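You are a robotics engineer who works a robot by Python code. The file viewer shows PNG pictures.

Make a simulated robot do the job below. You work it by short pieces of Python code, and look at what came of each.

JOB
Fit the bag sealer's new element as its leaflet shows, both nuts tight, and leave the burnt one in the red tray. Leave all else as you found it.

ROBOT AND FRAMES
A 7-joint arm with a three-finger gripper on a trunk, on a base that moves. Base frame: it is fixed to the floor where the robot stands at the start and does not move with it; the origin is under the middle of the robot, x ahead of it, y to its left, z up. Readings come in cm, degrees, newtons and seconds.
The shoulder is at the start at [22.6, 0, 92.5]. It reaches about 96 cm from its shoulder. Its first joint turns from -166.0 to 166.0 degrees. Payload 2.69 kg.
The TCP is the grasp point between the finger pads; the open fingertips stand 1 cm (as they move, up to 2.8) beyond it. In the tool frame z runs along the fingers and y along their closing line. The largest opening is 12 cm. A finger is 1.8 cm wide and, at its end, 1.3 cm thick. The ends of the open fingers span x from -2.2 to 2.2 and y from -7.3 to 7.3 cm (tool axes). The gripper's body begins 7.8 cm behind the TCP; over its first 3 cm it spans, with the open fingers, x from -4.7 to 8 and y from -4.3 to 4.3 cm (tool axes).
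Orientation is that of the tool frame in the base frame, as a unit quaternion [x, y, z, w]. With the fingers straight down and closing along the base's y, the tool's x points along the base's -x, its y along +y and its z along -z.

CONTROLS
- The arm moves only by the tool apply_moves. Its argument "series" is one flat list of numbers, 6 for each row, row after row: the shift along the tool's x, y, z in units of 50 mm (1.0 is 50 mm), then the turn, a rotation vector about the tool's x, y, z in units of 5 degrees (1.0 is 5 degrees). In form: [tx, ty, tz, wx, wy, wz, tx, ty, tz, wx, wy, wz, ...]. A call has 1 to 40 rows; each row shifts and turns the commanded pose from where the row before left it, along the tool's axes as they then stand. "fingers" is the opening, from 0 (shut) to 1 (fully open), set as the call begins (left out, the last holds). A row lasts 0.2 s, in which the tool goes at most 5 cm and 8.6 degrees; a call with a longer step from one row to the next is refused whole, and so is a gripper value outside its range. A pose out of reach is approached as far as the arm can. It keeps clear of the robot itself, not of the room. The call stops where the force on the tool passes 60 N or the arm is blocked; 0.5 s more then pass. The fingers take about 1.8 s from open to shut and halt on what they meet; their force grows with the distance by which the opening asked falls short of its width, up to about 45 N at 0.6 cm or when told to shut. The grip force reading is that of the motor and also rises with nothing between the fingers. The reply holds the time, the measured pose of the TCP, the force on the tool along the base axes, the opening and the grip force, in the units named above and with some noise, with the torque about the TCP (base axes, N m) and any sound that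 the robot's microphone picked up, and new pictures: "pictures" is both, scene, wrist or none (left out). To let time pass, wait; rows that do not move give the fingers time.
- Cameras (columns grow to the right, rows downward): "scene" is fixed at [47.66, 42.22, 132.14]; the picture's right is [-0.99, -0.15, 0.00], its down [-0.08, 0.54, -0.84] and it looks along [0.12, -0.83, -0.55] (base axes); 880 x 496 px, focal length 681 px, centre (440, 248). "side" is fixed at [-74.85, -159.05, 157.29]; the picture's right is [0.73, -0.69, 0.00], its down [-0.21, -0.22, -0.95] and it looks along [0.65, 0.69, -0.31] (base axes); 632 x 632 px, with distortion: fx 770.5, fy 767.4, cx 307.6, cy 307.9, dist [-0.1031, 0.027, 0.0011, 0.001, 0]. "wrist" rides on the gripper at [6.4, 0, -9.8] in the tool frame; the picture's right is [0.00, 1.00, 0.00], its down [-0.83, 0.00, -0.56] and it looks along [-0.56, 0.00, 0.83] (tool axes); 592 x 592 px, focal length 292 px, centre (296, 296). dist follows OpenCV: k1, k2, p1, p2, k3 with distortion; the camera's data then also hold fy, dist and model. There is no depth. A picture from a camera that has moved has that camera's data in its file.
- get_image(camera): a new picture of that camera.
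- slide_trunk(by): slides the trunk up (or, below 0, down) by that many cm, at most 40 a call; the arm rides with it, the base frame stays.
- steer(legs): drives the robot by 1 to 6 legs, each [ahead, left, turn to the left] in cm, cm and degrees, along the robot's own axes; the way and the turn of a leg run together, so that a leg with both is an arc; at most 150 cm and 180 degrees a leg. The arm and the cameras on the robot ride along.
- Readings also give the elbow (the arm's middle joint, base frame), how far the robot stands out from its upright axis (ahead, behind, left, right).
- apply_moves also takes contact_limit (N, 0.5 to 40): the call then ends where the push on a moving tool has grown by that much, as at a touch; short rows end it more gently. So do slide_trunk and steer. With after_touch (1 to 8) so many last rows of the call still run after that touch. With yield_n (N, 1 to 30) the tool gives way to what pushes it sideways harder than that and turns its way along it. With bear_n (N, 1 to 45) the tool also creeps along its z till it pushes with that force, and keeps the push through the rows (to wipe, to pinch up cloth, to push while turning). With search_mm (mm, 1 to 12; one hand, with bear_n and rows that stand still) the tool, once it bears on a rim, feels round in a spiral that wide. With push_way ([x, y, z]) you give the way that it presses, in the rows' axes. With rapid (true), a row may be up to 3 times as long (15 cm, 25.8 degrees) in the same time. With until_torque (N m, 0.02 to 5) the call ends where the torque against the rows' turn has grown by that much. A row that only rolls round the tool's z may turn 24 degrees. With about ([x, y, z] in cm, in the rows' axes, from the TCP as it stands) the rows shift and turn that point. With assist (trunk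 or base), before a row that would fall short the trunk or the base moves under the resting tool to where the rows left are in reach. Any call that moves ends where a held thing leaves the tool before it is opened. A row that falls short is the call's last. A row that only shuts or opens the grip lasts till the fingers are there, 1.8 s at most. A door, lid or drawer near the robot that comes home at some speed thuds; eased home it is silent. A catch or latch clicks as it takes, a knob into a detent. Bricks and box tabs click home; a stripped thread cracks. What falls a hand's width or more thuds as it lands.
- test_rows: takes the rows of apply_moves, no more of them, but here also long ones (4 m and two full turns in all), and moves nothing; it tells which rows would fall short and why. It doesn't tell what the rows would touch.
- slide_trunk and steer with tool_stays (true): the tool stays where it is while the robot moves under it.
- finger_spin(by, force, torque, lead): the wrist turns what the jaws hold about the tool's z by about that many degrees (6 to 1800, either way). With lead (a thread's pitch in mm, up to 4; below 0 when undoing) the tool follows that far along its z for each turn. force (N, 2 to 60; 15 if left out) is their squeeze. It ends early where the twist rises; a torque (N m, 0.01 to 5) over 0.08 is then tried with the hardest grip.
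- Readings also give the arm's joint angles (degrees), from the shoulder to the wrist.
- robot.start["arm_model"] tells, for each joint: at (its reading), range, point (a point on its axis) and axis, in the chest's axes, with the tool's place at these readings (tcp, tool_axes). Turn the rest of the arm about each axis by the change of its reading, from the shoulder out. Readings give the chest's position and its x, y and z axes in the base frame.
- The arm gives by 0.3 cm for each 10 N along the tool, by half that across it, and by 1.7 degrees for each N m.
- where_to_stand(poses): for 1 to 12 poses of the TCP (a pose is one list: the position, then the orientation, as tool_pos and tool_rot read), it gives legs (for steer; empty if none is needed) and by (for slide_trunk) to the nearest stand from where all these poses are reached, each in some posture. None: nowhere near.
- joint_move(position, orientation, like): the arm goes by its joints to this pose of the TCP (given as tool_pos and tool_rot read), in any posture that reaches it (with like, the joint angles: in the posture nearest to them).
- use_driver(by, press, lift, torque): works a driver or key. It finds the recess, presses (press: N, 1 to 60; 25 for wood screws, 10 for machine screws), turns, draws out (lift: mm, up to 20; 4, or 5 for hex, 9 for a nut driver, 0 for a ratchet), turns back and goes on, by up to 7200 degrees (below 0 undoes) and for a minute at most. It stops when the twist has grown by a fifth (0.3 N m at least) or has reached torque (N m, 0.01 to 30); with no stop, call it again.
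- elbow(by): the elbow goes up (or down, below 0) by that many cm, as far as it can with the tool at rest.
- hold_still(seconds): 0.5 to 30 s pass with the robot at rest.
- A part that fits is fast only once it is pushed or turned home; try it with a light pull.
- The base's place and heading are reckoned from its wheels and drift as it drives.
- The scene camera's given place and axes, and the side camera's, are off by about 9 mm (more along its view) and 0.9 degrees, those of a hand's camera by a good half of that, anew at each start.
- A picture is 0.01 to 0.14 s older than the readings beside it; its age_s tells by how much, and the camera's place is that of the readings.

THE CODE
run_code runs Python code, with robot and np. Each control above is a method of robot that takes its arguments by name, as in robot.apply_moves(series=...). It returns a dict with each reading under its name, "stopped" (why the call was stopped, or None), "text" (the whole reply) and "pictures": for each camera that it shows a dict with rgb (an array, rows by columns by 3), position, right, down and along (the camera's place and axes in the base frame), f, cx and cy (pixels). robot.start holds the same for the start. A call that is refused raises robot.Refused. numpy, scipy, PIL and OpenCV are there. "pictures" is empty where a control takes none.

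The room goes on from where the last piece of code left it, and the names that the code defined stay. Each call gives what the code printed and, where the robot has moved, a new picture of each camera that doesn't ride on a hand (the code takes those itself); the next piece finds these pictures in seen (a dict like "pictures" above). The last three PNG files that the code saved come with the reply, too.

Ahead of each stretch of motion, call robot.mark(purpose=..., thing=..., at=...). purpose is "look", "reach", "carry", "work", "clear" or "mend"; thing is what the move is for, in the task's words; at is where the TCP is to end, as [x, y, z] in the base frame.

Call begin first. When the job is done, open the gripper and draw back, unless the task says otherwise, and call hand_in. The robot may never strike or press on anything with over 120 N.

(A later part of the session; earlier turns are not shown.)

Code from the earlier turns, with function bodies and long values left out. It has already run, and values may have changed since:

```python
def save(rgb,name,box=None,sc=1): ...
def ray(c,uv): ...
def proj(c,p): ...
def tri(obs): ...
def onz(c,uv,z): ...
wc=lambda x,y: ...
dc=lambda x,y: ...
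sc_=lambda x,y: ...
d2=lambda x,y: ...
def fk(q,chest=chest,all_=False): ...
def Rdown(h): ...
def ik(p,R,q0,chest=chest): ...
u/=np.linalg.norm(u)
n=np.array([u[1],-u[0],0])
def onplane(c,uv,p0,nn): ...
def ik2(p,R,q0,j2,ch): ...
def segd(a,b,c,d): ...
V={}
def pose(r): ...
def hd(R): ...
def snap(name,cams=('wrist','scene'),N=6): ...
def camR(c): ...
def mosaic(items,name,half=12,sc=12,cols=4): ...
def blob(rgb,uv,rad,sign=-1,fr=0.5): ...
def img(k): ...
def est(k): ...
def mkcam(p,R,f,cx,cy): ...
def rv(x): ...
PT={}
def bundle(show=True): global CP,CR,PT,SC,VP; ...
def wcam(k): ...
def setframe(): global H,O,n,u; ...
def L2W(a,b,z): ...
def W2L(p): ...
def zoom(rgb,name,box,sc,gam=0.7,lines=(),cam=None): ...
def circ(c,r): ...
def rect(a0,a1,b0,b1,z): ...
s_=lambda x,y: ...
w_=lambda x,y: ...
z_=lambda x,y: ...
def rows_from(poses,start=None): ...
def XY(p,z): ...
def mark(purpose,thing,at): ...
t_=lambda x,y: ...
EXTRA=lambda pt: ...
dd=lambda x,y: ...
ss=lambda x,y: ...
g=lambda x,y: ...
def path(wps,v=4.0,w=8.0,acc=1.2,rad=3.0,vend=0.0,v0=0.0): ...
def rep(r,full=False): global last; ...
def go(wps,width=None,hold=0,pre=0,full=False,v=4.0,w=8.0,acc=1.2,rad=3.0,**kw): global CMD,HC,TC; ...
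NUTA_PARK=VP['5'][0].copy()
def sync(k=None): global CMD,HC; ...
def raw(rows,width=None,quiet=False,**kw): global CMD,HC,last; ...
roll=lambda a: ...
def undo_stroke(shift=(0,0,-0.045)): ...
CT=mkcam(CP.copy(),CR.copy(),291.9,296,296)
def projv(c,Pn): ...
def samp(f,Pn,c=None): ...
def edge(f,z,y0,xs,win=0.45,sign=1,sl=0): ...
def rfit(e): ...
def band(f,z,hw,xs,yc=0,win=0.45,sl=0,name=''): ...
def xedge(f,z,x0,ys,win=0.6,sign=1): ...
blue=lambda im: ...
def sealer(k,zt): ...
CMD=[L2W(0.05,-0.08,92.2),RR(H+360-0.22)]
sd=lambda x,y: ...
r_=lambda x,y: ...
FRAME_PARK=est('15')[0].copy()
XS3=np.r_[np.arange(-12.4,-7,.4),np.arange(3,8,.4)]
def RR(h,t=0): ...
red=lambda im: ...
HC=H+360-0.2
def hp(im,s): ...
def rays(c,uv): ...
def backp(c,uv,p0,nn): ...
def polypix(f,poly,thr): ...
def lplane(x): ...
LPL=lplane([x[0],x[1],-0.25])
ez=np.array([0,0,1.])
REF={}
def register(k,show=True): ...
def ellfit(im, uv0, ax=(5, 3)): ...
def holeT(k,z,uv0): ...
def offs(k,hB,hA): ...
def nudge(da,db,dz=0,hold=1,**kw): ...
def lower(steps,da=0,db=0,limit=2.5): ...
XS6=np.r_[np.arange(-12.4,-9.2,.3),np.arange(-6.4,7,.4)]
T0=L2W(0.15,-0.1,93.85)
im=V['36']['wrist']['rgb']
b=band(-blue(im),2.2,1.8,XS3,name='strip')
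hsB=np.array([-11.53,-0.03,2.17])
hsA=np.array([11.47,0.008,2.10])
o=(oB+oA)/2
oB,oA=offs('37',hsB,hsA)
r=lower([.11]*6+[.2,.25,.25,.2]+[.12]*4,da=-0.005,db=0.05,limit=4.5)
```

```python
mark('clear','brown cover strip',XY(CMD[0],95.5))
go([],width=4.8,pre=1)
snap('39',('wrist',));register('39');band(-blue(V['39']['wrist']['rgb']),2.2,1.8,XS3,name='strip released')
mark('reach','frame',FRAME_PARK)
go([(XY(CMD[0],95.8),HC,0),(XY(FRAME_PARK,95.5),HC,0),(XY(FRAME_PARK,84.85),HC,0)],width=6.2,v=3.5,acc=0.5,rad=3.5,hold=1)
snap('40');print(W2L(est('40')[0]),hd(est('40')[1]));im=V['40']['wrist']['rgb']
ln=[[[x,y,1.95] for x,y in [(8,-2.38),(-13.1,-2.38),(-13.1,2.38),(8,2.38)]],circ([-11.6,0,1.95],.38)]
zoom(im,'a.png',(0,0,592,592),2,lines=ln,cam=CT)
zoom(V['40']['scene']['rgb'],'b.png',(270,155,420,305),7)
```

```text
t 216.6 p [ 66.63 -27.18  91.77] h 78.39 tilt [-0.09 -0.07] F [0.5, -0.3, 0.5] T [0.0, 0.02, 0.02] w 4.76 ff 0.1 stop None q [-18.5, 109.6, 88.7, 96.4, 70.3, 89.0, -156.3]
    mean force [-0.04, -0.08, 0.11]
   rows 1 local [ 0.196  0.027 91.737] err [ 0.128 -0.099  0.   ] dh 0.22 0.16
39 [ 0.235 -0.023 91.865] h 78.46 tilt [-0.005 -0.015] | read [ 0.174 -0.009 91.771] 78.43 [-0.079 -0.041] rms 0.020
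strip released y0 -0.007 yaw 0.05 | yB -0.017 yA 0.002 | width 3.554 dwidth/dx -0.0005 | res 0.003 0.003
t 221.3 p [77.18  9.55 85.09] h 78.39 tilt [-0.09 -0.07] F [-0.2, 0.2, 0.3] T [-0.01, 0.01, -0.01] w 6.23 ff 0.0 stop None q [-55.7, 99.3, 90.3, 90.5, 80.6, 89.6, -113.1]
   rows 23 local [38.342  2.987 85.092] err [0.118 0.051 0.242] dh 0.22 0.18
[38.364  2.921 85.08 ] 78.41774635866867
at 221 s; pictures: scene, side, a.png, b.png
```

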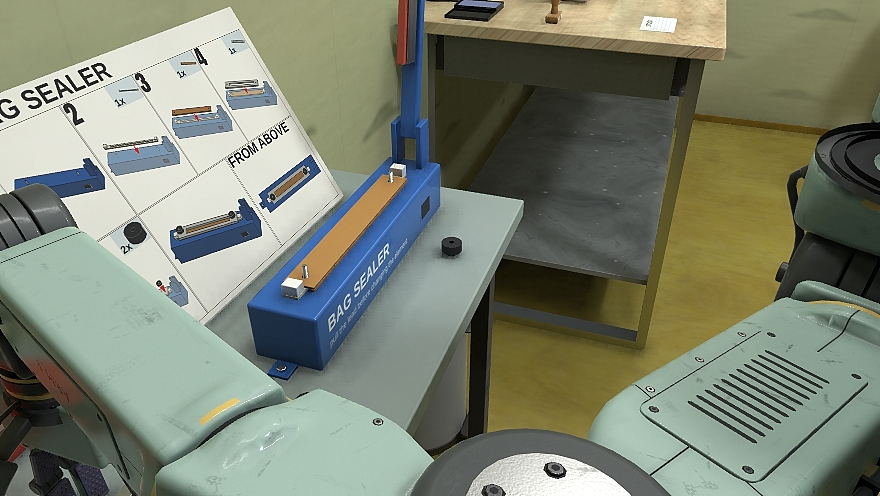

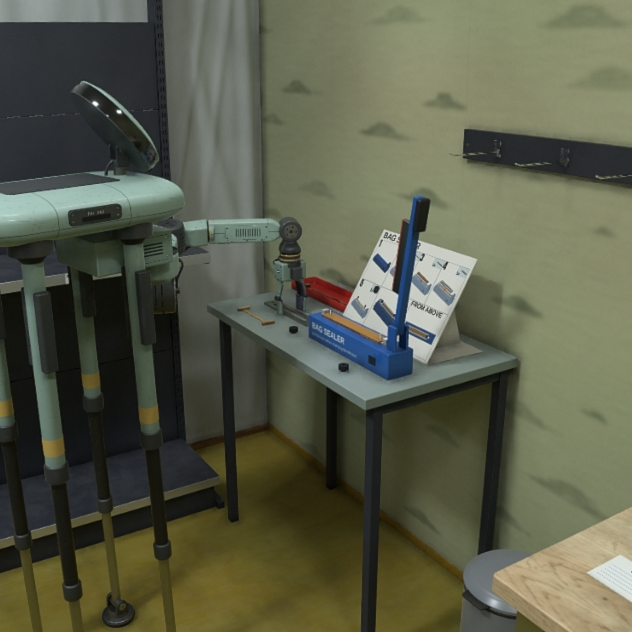

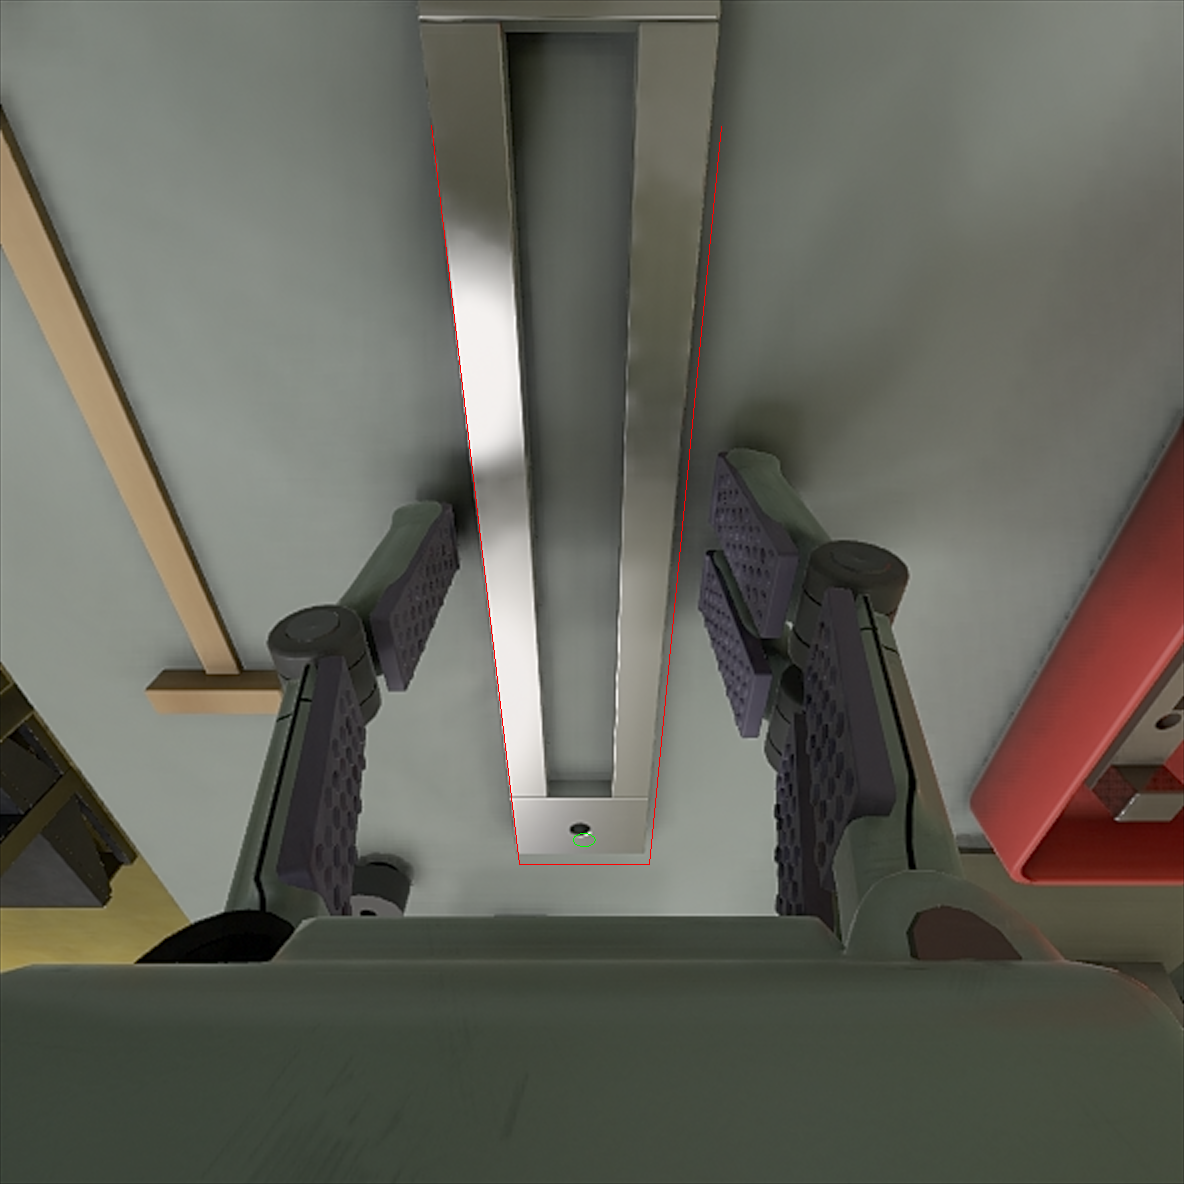

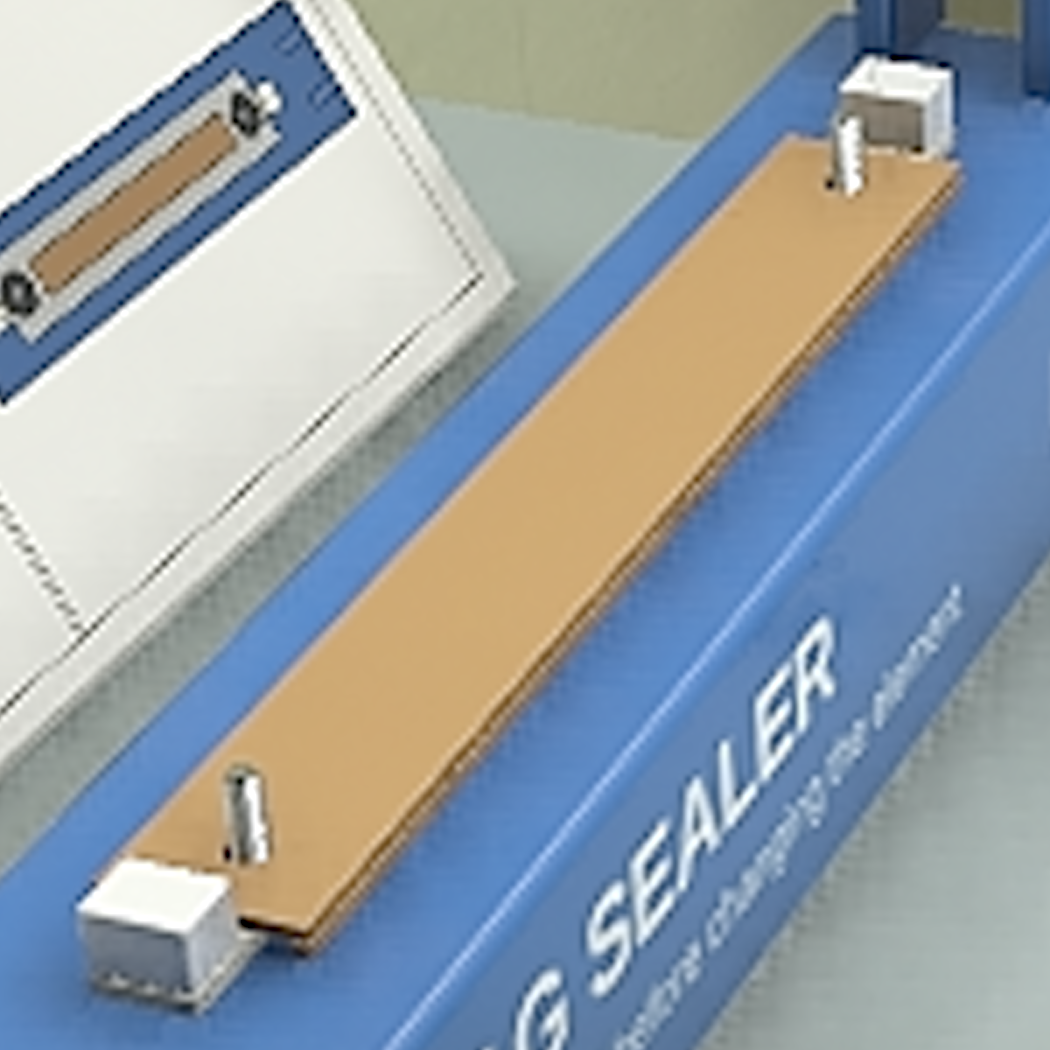

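```python
nudge(-0.03,-0.08,-0.24,hold=0)
r=go([],width=4.25,pre=1,hold=1)
assert 4.7<r['grip_width']<4.9
mark('carry','frame',L2W(0.2,-0.07,92.4))
T0=L2W(0.2,-0.13,94.1)
go([(XY(CMD[0],96.6),HC,0),(XY(T0,96.6),HC,0),(T0,HC,0)],v=3.5,acc=0.5,rad=4,hold=1)
snap('41');register('41');im=V['41']['wrist']['rgb']
XSF=np.r_[np.arange(-12.4,-8,.4),np.arange(3,8,.4)]
b=band(-blue(im),1.9,2.4,XSF,name='frame');b0=band(-blue(V['14']['wrist']['rgb']),1.9,2.4,XSF,name='ref')
ys=[-0.9,-0.6,-0.3,0,0.3,0.6,0.9]
xe,xe0=xedge(-blue(im),1.9,-13,ys),xedge(-blue(V['14']['wrist']['rgb']),1.9,-13,ys);print(xe,xe0)
rat=lambda x:(b0[2]+b0[3]*x)/(b[2]+b[3]*x)
dx=6.94+(xe-6.94)*rat(-13)-xe0;print('dx',dx,'dz',12.14*(rat(-11.5)-1),12.14*(rat(11.5)-1))
hfB=np.array([-11.575+dx,b[0]-11.5*b[1],1.93+12.14*(rat(-11.5)-1)]);hfA=np.array([hfB[0]+23,b[0]+11.5*b[1],1.93+12.14*(rat(11.5)-1)])
oB,oA=offs('41',hfB,hfA)
save(im,'a.png',None,1.5)
zoom(V['41']['scene']['rgb'],'c.png',(270,230,340,305),14)
```

```text
t 221.9 p [76.91  9.57 84.66] h 78.39 tilt [-0.09 -0.07] F [0.5, -0.7, 0.5] T [0.01, -0.06, -0.01] w 6.23 ff 0.1 stop None q [-55.8, 99.0, 90.6, 90.9, 80.9, 89.3, -113.3]
t 223.1 p [77.04  9.65 84.78] h 78.39 tilt [-0.09 -0.07] F [-0.5, 0.2, 2.5] T [-0.02, -0.06, 0.0] w 4.8 ff 38.9 stop None q [-55.8, 99.1, 90.5, 90.9, 80.9, 89.3, -113.3]
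    mean force [0.28, -0.15, 1.36]
   rows 2 local [38.325  2.884 84.781] err [0.098 0.068 0.171] dh 0.22 0.12
t 227.9 p [ 66.48 -27.16  94.2 ] h 78.30 tilt [-0.15  0.18] F [0.2, -0.5, -2.2] T [0.01, -0.01, 0.01] w 4.8 ff 38.6 stop None q [-18.4, 111.3, 87.2, 95.1, 68.6, 90.7, -155.8]
   rows 23 local [ 0.178 -0.037 94.058] err [ 0.086 -0.04  -0.042] dh 0.13 0.26
41 [ 0.177 -0.065 94.241] h 78.40 tilt [-0.03   0.092] | read [ 0.157 -0.074 94.116] 78.43 [-0.058  0.1  ] rms 0.008
frame y0 -0.006 yaw 0.05 | yB -0.017 yA 0.005 | width 4.683 dwidth/dx -0.0001 | res 0.003 0.004
ref y0 -0.009 yaw 0.13 | yB -0.034 yA 0.017 | width 4.746 dwidth/dx -0.0006 | res 0.002 0.003
-12.85 -13.095
dx -0.04818658338155224 dz 0.177749130040254 0.14548195814348855
41 B off [-0.127  0.013] A off [-0.127 -0.003] z 92.13909242465473 92.15937475427695
at 228 s; pictures: scene, side, a.png, c.png
```

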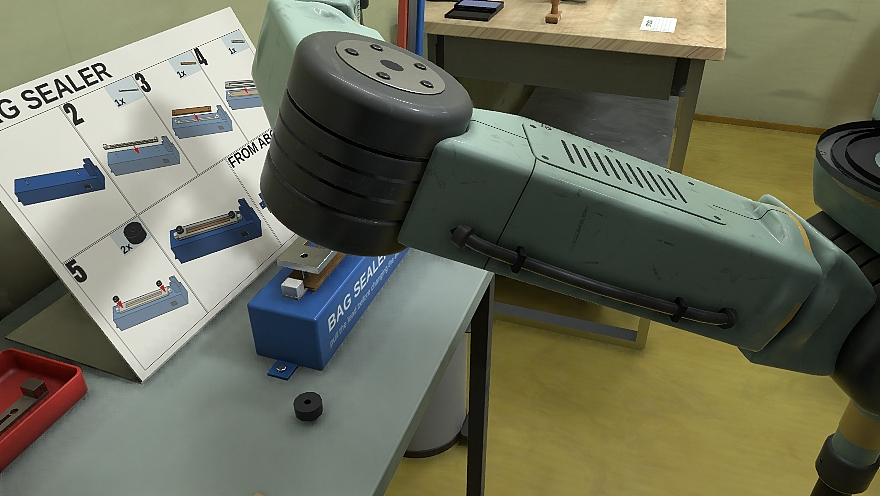

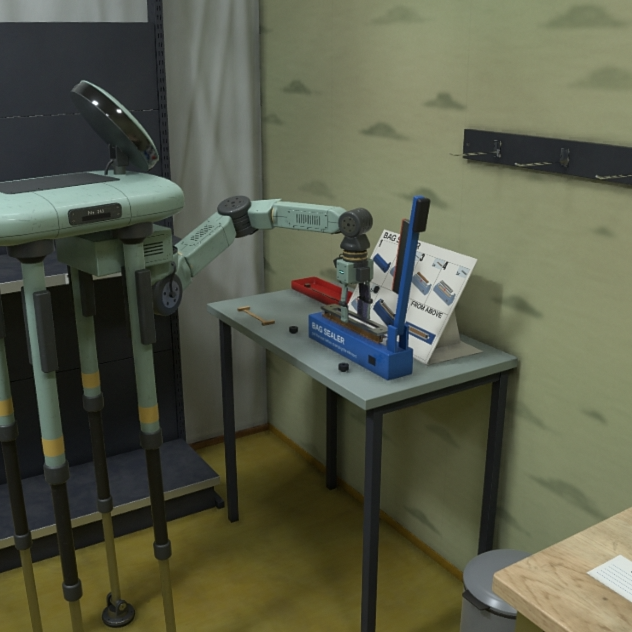

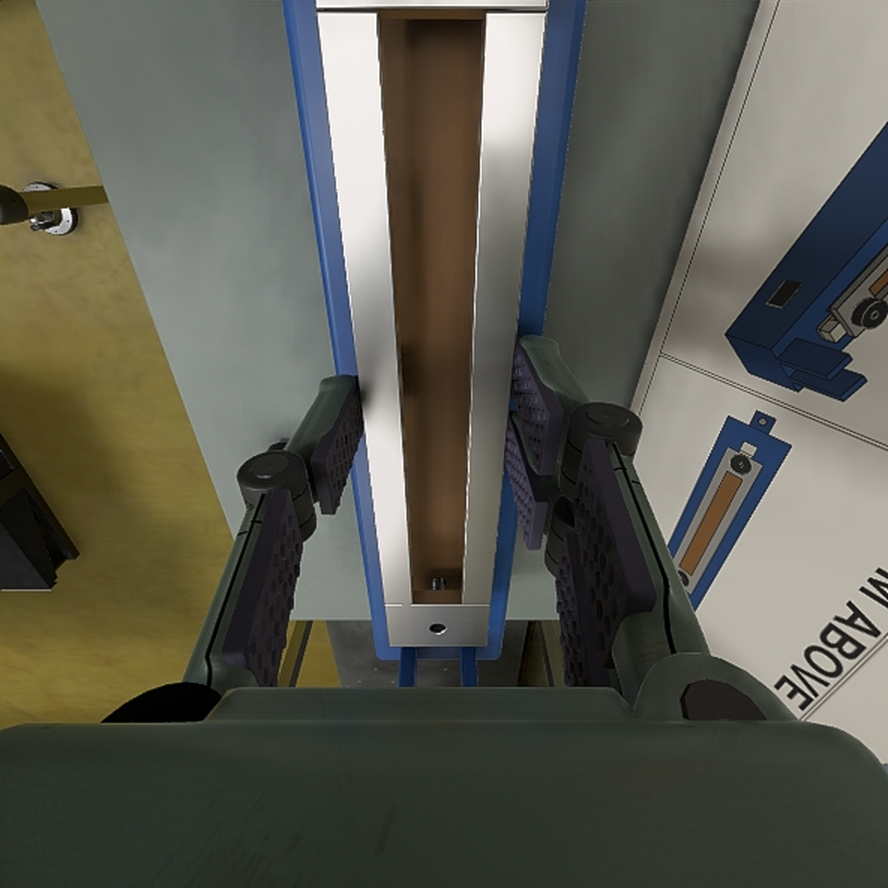

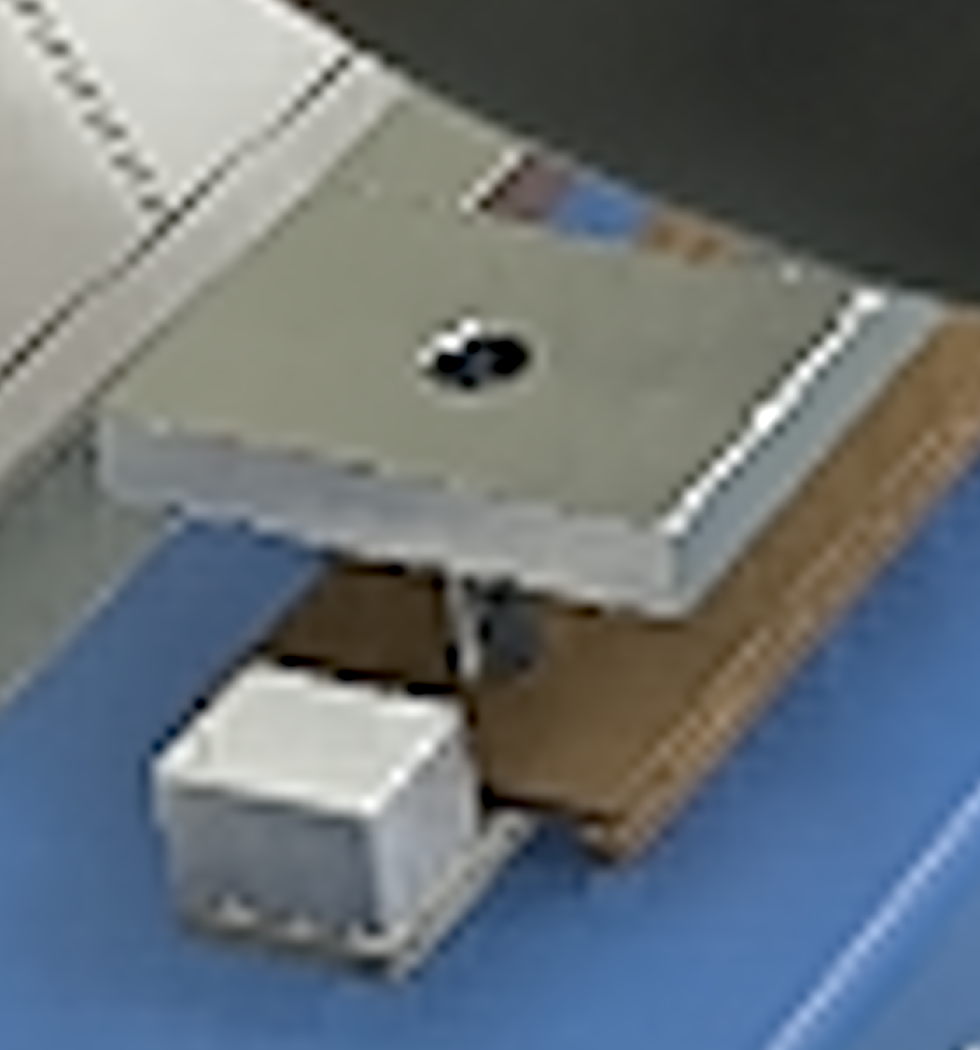

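```python
r=lower([.08,.08,.1,.11,.11,.12,.2,.25,.25,.2]+[.12]*4,da=0.11,db=0.0,limit=6)
snap('42');register('42');offs('42',hfB,hfA)
band(-blue(V['42']['wrist']['rgb']),1.9,2.4,XSF,name='frame')
zoom(V['42']['wrist']['rgb'],'b.png',(245,385,340,460),10)
zoom(V['42']['scene']['rgb'],'c.png',(270,230,340,305),12)
```

```text
t 230.9 p [ 66.5 -27.   92.5] h 78.39 tilt [-0.16  0.02] F [0.2, 3.3, 2.3] T [-0.06, 0.07, -0.01] w 4.8 ff 39.1 stop None q [-18.5, 110.2, 88.5, 96.3, 69.7, 89.2, -156.2]
42 [ 0.242 -0.124 92.536] h 78.38 tilt [-0.01   0.081] | read [ 0.259 -0.146 92.405] 78.38 [-0.088 -0.004] rms 0.016
42 B off [-0.062 -0.05 ] A off [-0.062 -0.059] z 90.42991903022718 90.45823916617503
frame y0 -0.004 yaw 0.05 | yB -0.014 yA 0.007 | width 4.689 dwidth/dx 0.0000 | res 0.004 0.004
at 231 s; pictures: scene, side, b.png, c.png
```

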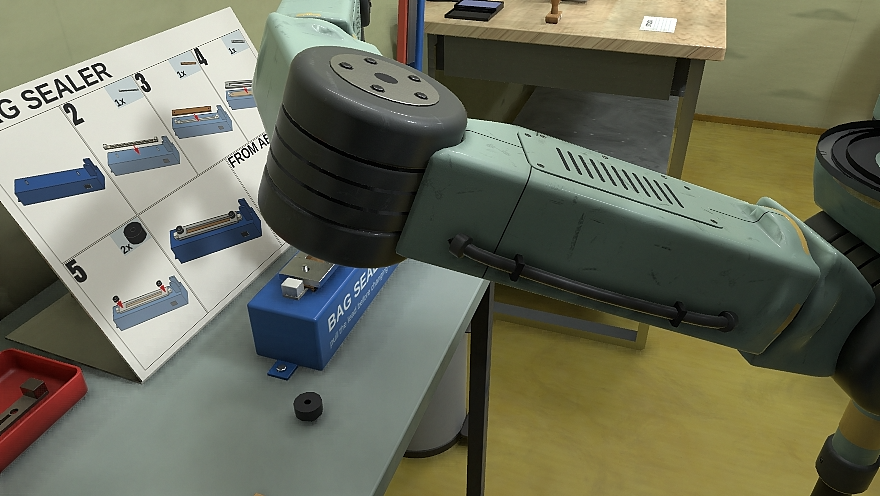

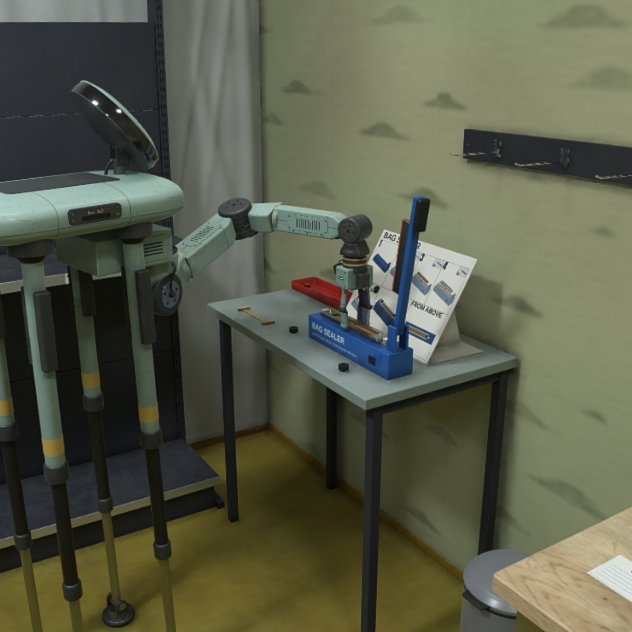

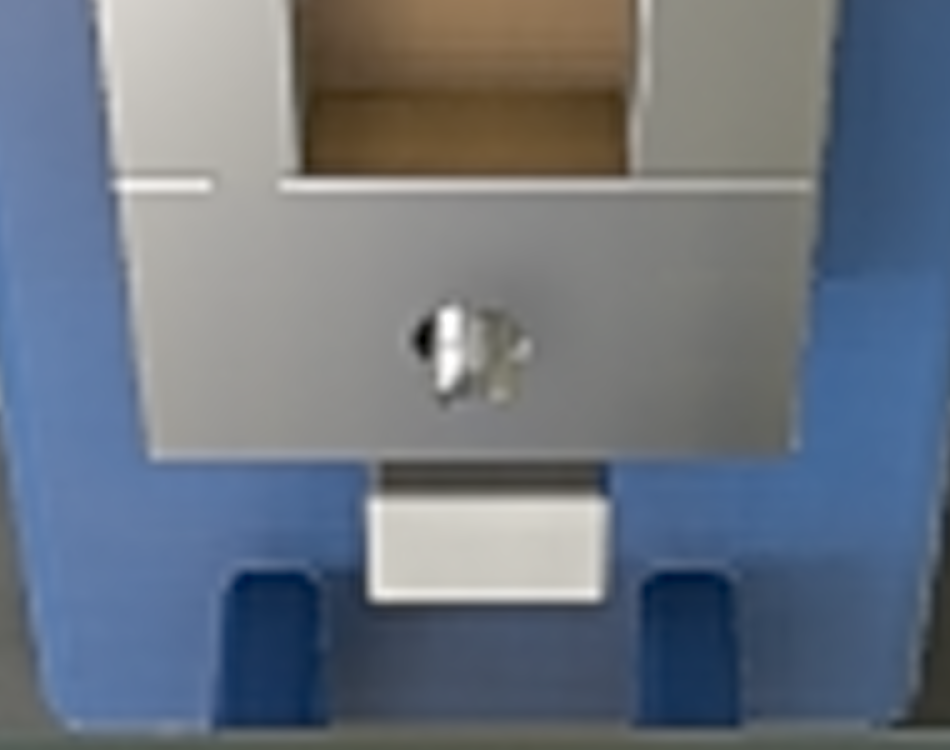

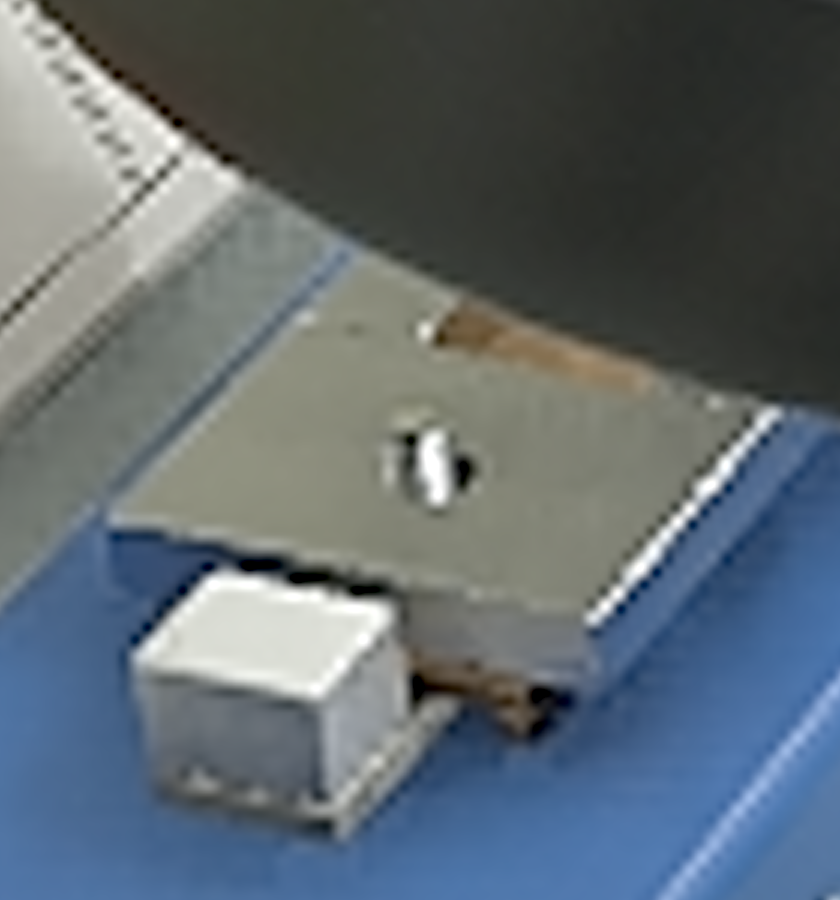

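```python
mark('clear','frame',XY(CMD[0],96))
go([(CMD[0]+ez*0.15+u*0.05,HC,0)],width=6.0,hold=1)
mark('reach','left nut',NUTA_PARK)
GA=NUTA_PARK-np.array([0.08,-0.03,0.05])
go([(XY(CMD[0],96),HC,0),(XY(GA,96),HC,0),(GA,HC,0)],v=3.5,acc=0.6,rad=3.5,hold=1)
snap('43');print(W2L(est('43')[0]),W2L(NUTA_PARK));im=V['43']['wrist']['rgb'];print(blob(im,(291.4,280),13))
zoom(im,'a.png',(190,160,410,380),4,lines=[circ([0.05,0.03,1.37],1.3)],cam=CT)
```

```text
t 231.5 p [ 66.61 -27.16  92.35] h 78.39 tilt [-0.16  0.02] F [-0.9, -0.4, -0.1] T [0.04, -0.03, -0.01] w 6.06 ff 0.1 stop None q [-18.4, 110.1, 88.6, 96.2, 69.8, 89.1, -156.2]
   rows 2 local [ 0.147 -0.007 92.21 ] err [ 0.078 -0.233 -0.06 ] dh 0.22 0.12
t 235.2 p [65.5  -4.28 85.12] h 78.39 tilt [0. 0.] F [-0.5, 1.0, 0.4] T [-0.01, -0.01, 0.01] w 6.06 ff 0.1 stop None q [-53.7, 102.7, 88.4, 117.1, 78.0, 85.6, -141.4]
   rows 17 local [22.39  -5.579 85.033] err [-0.041 -0.162 -0.065] dh 0.22 0.10
[22.424 -5.606 85.055] [22.543 -5.487 85.148]
(array([293.797, 276.613]), np.float64(12.880183764427214))
at 235 s; pictures: scene, side, a.png
```

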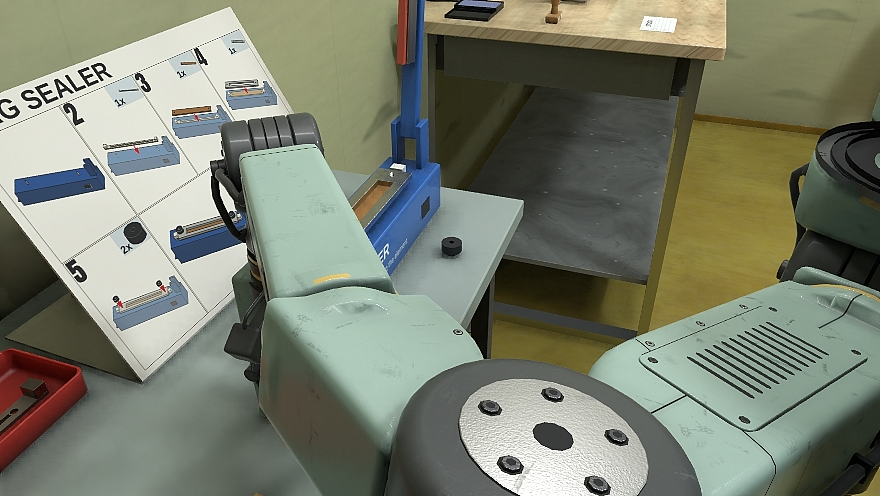

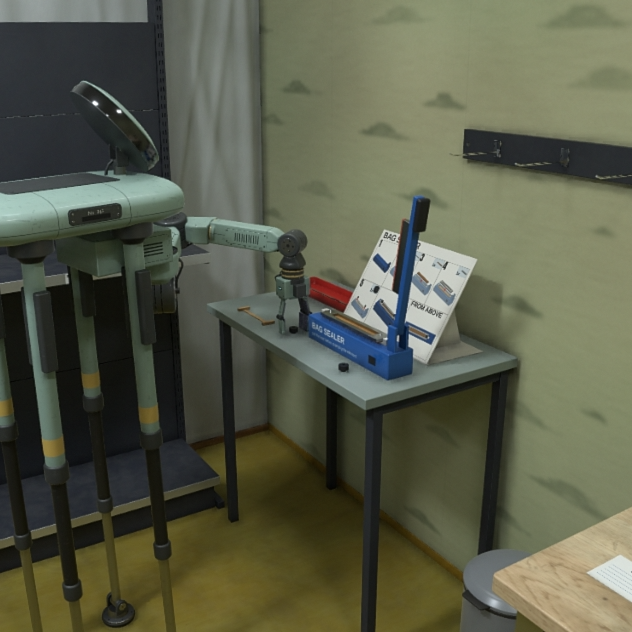

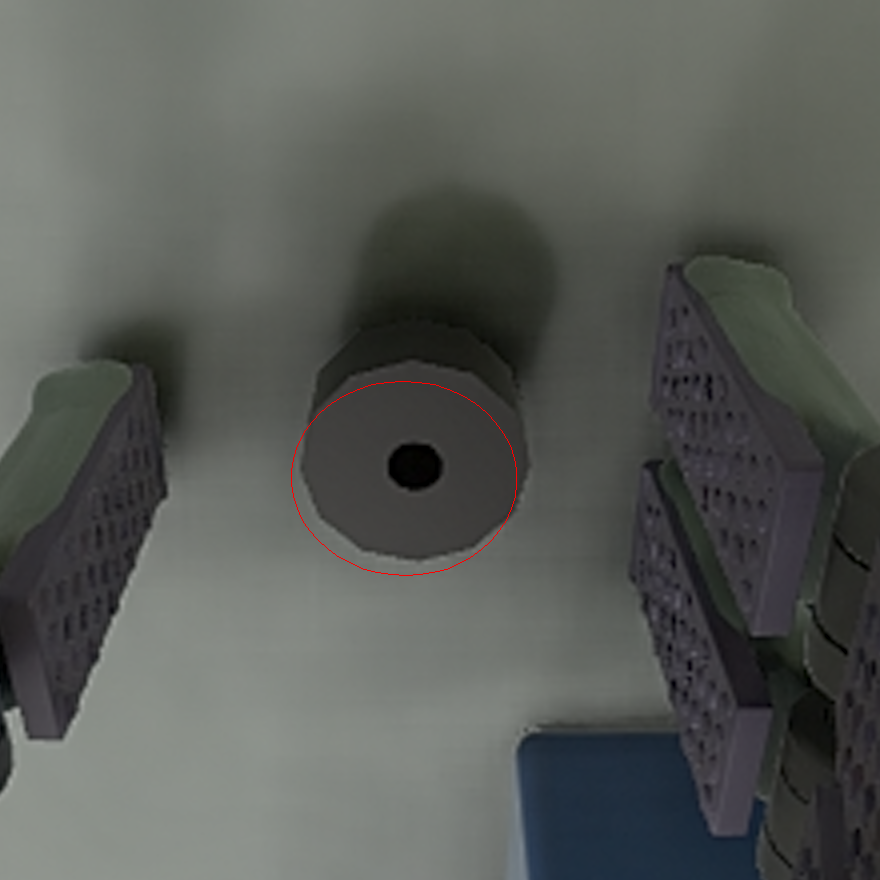

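```python
r=nudge(0.2,0.1,0,hold=5,width=2.1)
snap('44',('wrist',));print(blob(V['44']['wrist']['rgb'],(291.4,280),13))
assert 2.5<r['grip_width']<2.7
mark('carry','left nut',XY(PT['nA'],94.0))
T0=XY(PT['nA'],97.9)+np.array([-0.03,0.08,0])
go([(XY(CMD[0],97.9),HC,0),(T0,HC,0)],v=3.0,acc=0.6,rad=4,hold=1)
snap('45');print(W2L(est('45')[0]));c=wcam('45');print(blob(c['rgb'],(291.4,280),13))
zoom(c['rgb'],'a.png',(235,170,345,310),8,lines=[circ(XY(PT['nA'],90.95),.2),circ(XY(PT['nA'],90.33),.38)],cam=c)
save(c['rgb'],'b.png',None,2)
```

```text
t 236.7 p [65.64 -4.19 85.1 ] h 78.39 tilt [-0.16  0.02] F [0.8, -0.9, 0.4] T [0.0, 0.01, 0.02] w 2.62 ff 26.4 stop None q [-53.9, 102.7, 88.3, 116.8, 77.9, 85.7, -140.9]
    mean force [-0.31, -0.07, 0.0]
(array([291.512, 281.674]), np.float64(12.53815357375318))
t 239.7 p [ 68.83 -16.25  97.94] h 78.39 tilt [0. 0.] F [0.4, -1.0, -0.7] T [-0.01, -0.01, -0.02] w 2.62 ff 26.7 stop None q [-33.8, 113.0, 81.5, 98.1, 66.0, 94.6, -145.3]
   rows 14 local [11.353  0.039 97.862] err [ 0.038 -0.236 -0.038] dh 0.22 0.12
[11.358 -0.027 97.919]
(array([291.527, 281.647]), np.float64(12.519893153602807))
at 240 s; pictures: scene, side, a.png, b.png
```

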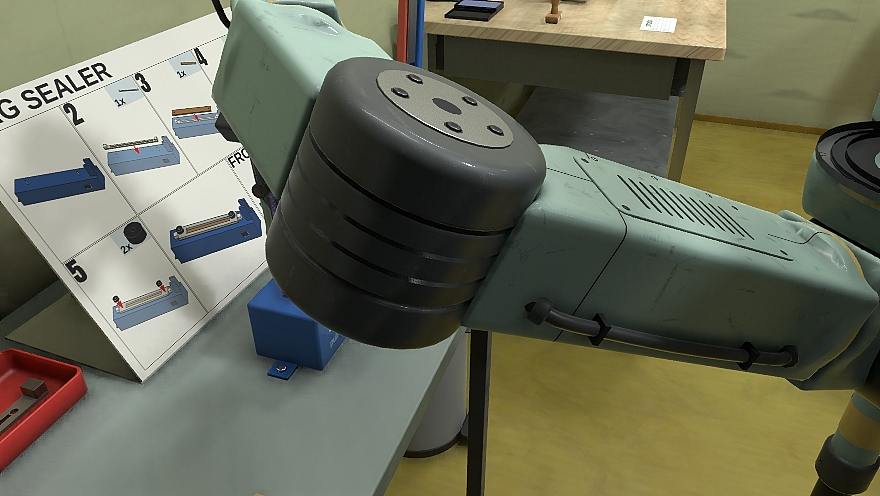

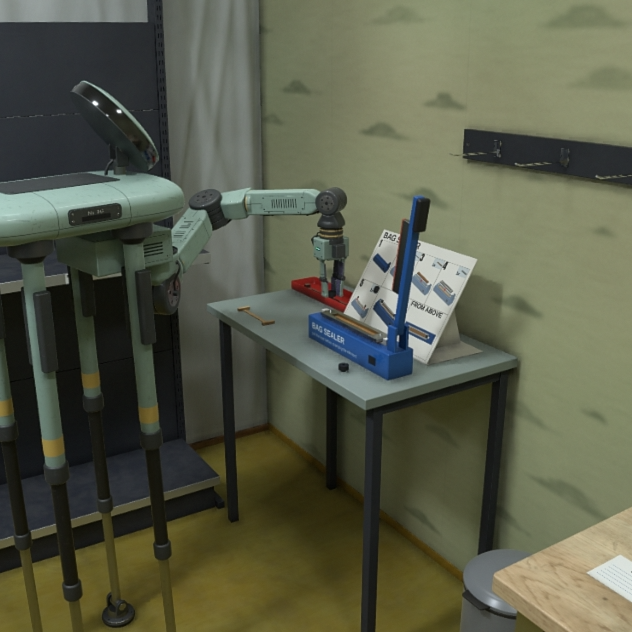

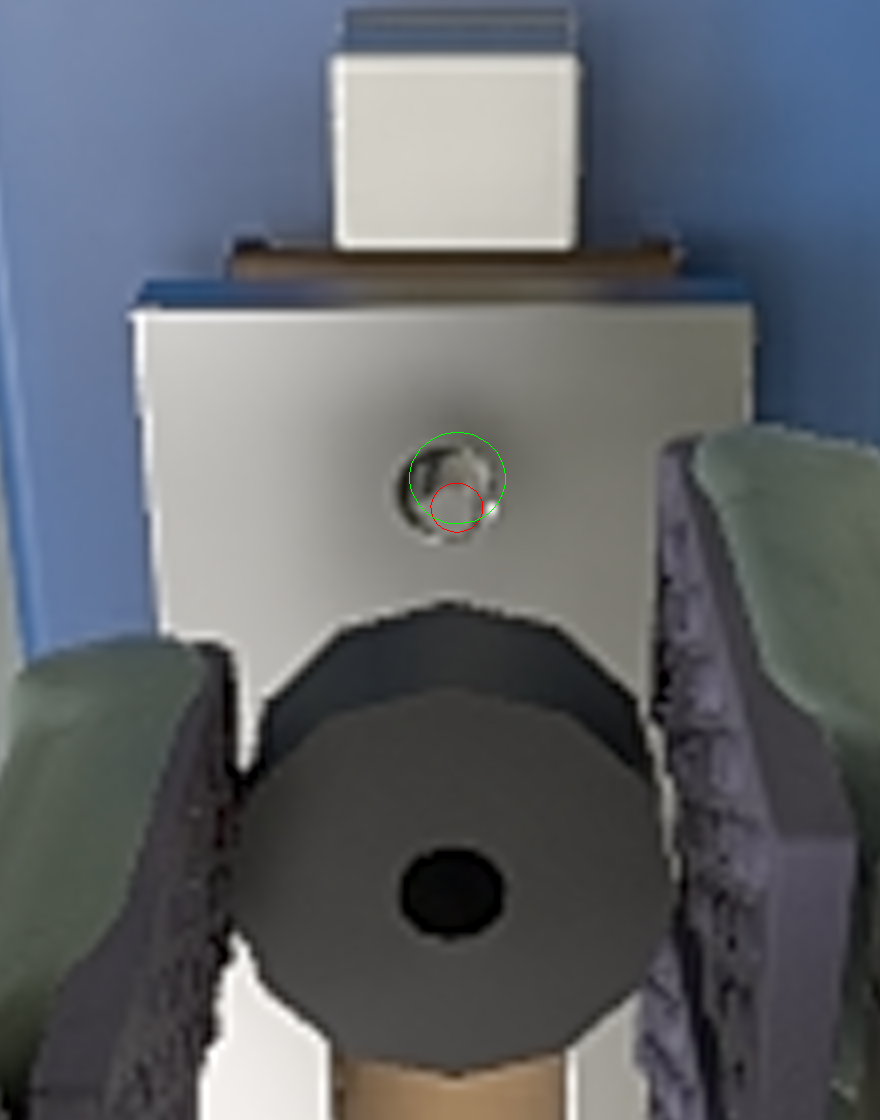

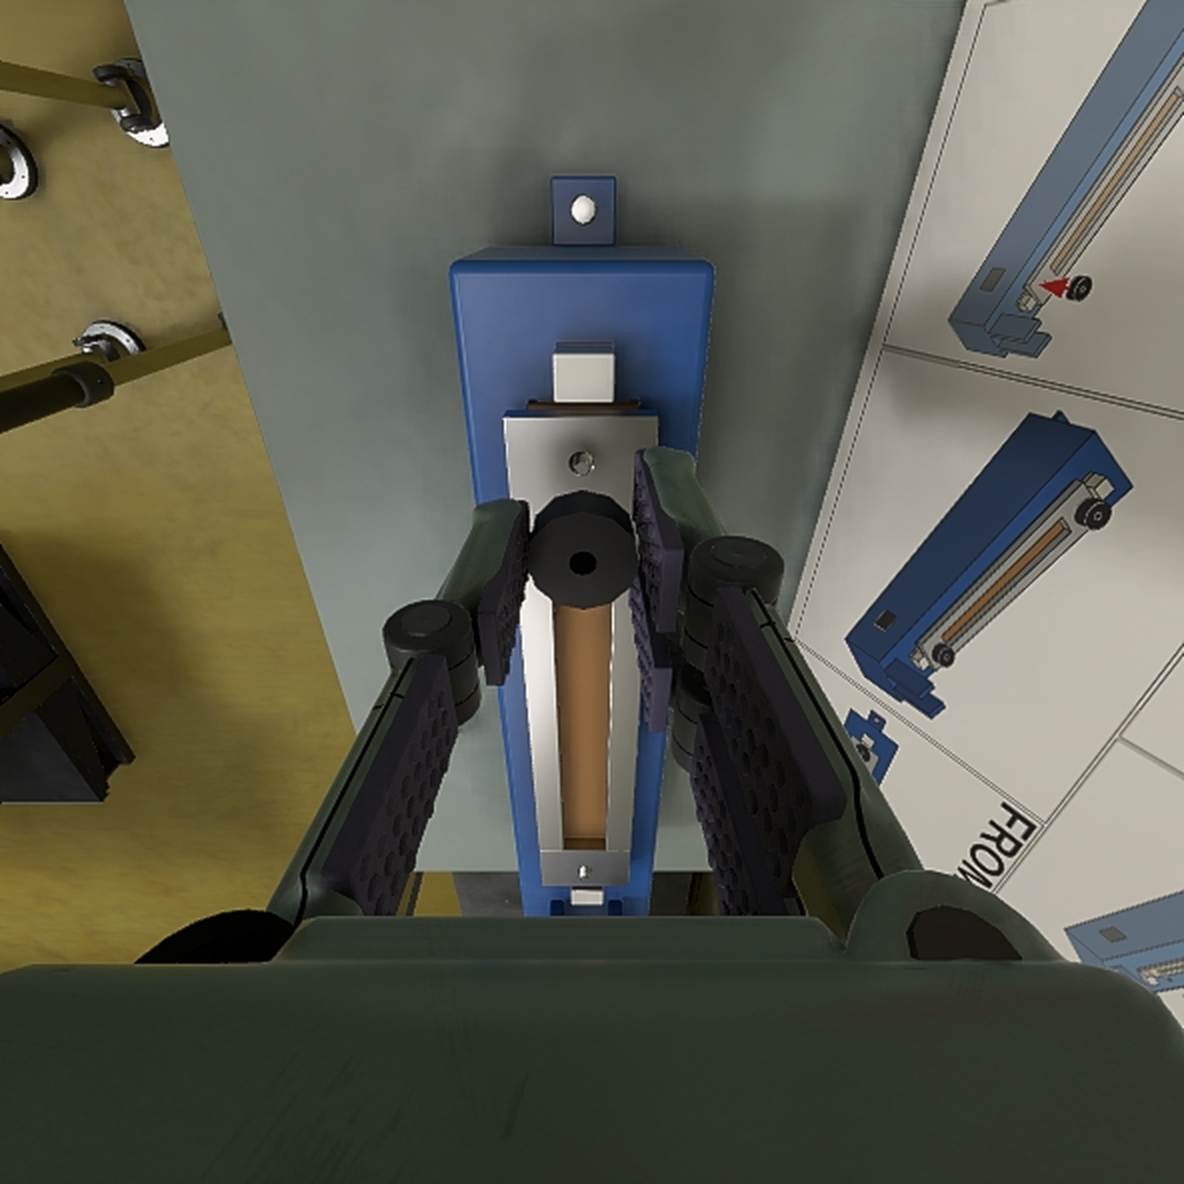

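```python
def makeref(k,REG):
    cr=wcam(k);out={}
    for s in (4,2,1.0):
        f0=hp(cr['rgb'],s);Ps=[];vs=[];ws=[]
        for poly,pl,wt in REG:
            uv,val=polypix(f0,poly,0.008/s);Ps.append(backp(cr,uv,*pl));vs.append(val);ws.append(np.full(len(val),wt))
        out[s]=(np.vstack(Ps),np.concatenate(vs),np.concatenate(ws))
    return out
REF23=REF
REF=makeref('45',[([(985,10),(1175,10),(1175,860),(960,800),(880,720),(830,640),(890,350)],LPL,1.),([(535,165),(632,165),(632,232),(535,232)],(ez*82.2,ez),2.),
   ([(440,285),(462,285),(480,470),(455,470)],(ez*88.7,ez),2.),([(702,285),(725,285),(712,440),(692,440)],(ez*88.7,ez),2.),([(545,360),(625,360),(625,392),(545,392)],(ez*90.42,ez),2.),([(40,320),(150,320),(150,400),(40,400)],(ez*5,ez),1.)])
STUDA=onz(wcam('45'),(235+456/8,170+510/8),90.95);print(W2L(STUDA))
NT=onplane(CT,(291.53,281.65),ez*1.33,ez);print(NT)
def nutoff(k,stud,NT):
    p,R=register(k);q=p+R@NT-ez*1.8;d=W2L(q)-W2L(stud);print('nut base - stud tip',d);return d
d=nutoff('45',STUDA,NT)
go([(XY(CMD[0]-u*d[0]-n*d[1],94.45),HC,0)],v=1.2,acc=0.3,hold=1)
snap('46');d=nutoff('46',STUDA,NT)
```

```text
[11.486 -0.006 90.95 ]
[0.034 0.052 1.33 ]
45 [11.358 -0.027 97.919] h 78.38 tilt [0.029 0.012] | read [11.358 -0.027 97.919] 78.38 [0.029 0.012] rms 0.000
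nut base - stud tip [-0.093  0.031  3.839]
t 241.4 p [ 69.06 -16.01  94.58] h 78.39 tilt [-0.16  0.02] F [1.1, -1.0, -0.3] T [-0.02, 0.0, 0.01] w 2.62 ff 26.4 stop None q [-34.3, 110.8, 84.2, 100.5, 68.5, 91.6, -146.0]
   rows 8 local [11.628  0.181 94.465] err [ 0.244 -0.093  0.015] dh 0.22 0.25
46 [11.516  0.035 94.541] h 78.49 tilt [ 0.08  -0.024] | read [11.661  0.129 94.483] 78.44 [-0.032  0.026] rms 0.019
nut base - stud tip [0.066 0.092 0.461]
at 241 s; pictures: scene, side
```

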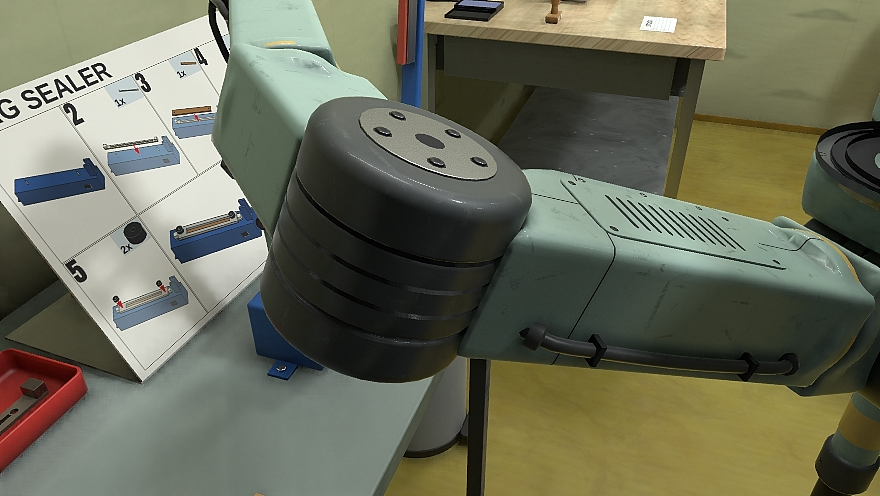

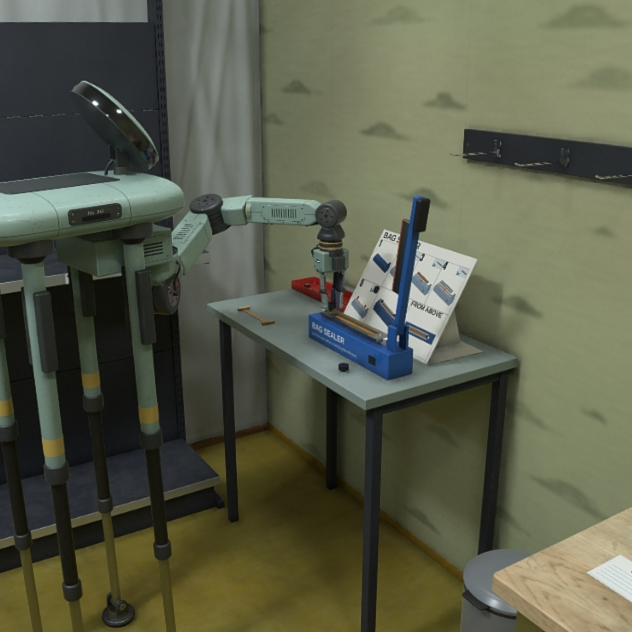

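```python
r=lower([.12]*9,da=-0.055,db=-0.065,limit=4)
snap('47');d=nutoff('47',STUDA,NT);print(blob(V['47']['wrist']['rgb'],(291.4,280),13))
```

```text
t 243.0 p [ 68.81 -16.13  94.27] h 78.39 tilt [-0.16  0.02] F [-0.3, 0.2, 0.4] T [0.01, -0.01, -0.01] w 2.62 ff 27.1 stop stopped in row 5: the force on the tool changed by as much as was asked; the commanded pose now lies on the row's line, as far along as the tool got q [-34.3, 110.7, 84.3, 101.0, 68.6, 91.2, -146.3]
47 [11.364 -0.086 94.283] h 78.48 tilt [ 0.078 -0.013] | read [11.449 -0.049 94.214] 78.41 [-0.112  0.06 ] rms 0.021
nut base - stud tip [-0.086 -0.028  0.203]
(array([291.533, 281.635]), np.float64(12.488868813069399))
at 243 s; pictures: scene, side
```

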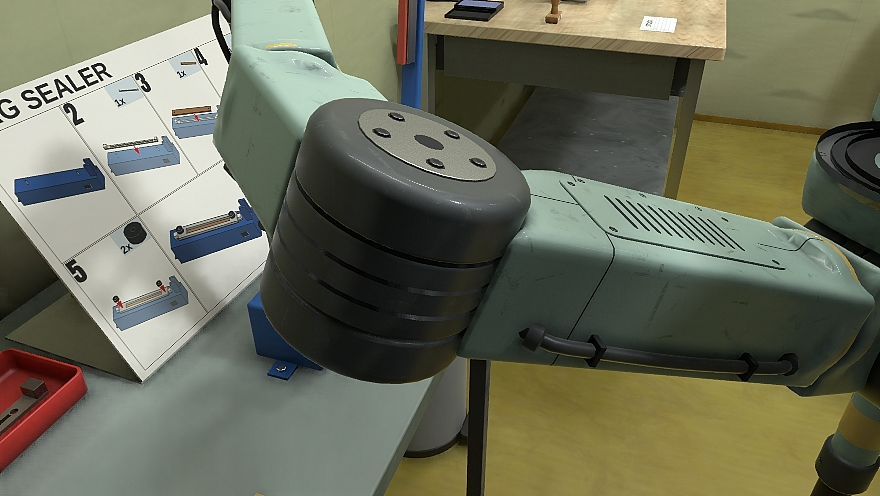

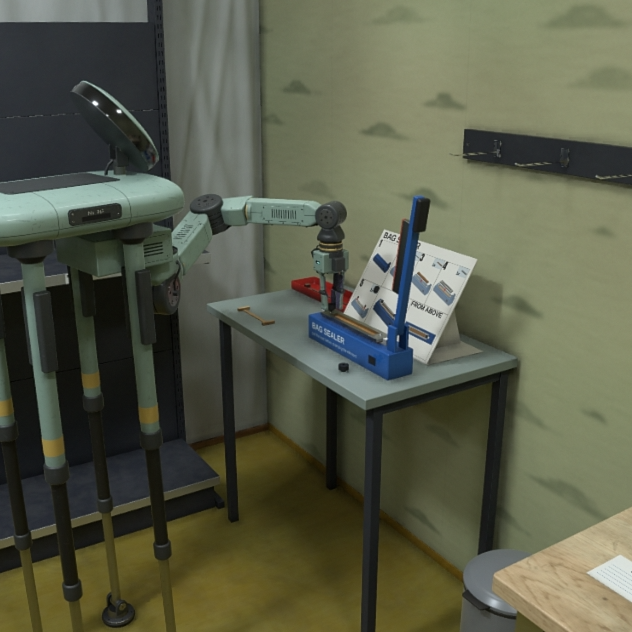

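```python
mark('work','left nut',XY(PT['nA'],93.55))
r=raw([[0.06,0.02,0,0,0,0]]+[roll(a) for a in [6,12,16,18,18,18,18,18,14,8]],bear_n=4)
print(r['text'])
snap('48');p,R=est('48');print(W2L(p),hd(R));c=wcam('48');uv=blob(c['rgb'],(291.4,281),13);print(uv)
zoom(c['rgb'],'a.png',(190,160,410,380),4,lines=[circ(PT['nA'],1.3),rect(5,12.94,-2.45,2.35,90.33)],cam=c)
```

```text
t 245.6 p [ 69.04 -16.07  94.05] h 291.86 tilt [-0.26  0.02] F [4.6, -0.6, 2.1] T [-0.01, 0.01, 0.05] w 2.6 ff 25.3 stop None q [-32.2, 99.3, 75.6, 100.9, 77.8, 101.9, -3.0]
time_s: 245.6
tool_pos: [69.04, -16.07, 94.05]
tool_rot: [0.828, -0.56, 0.001, 0.002]
force: [4.6, -0.6, 2.1]
torque: [-0.01, 0.01, 0.05]
grip_width: 2.6
finger_force: 25.3
joint angles: [-32.2, 99.3, 75.6, 100.9, 77.8, 101.9, -3.0]
elbow: [54.28, 16.17, 109.44]
joints allow a turn about the tool's z of: [170.0, -170.0]
trunk travel left (down, up): [-60.4, 1.0]
robot x, y, heading: [0.13, 0.17, -0.1]
stands out: [73.8, 30.6, 30.6, 30.6]
chest position: [12.67, 0.08, 102.69]
chest axes: [[1.0, 0.0001, 0.0], [-0.0001, 1.0, -0.0001], [0.0, 0.0001, 1.0]]
[11.474  0.11  94.013] 291.8927927407457
(array([291.341, 279.66 ]), np.float64(12.915660057782288))
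at 246 s; pictures: scene, side, a.png
```

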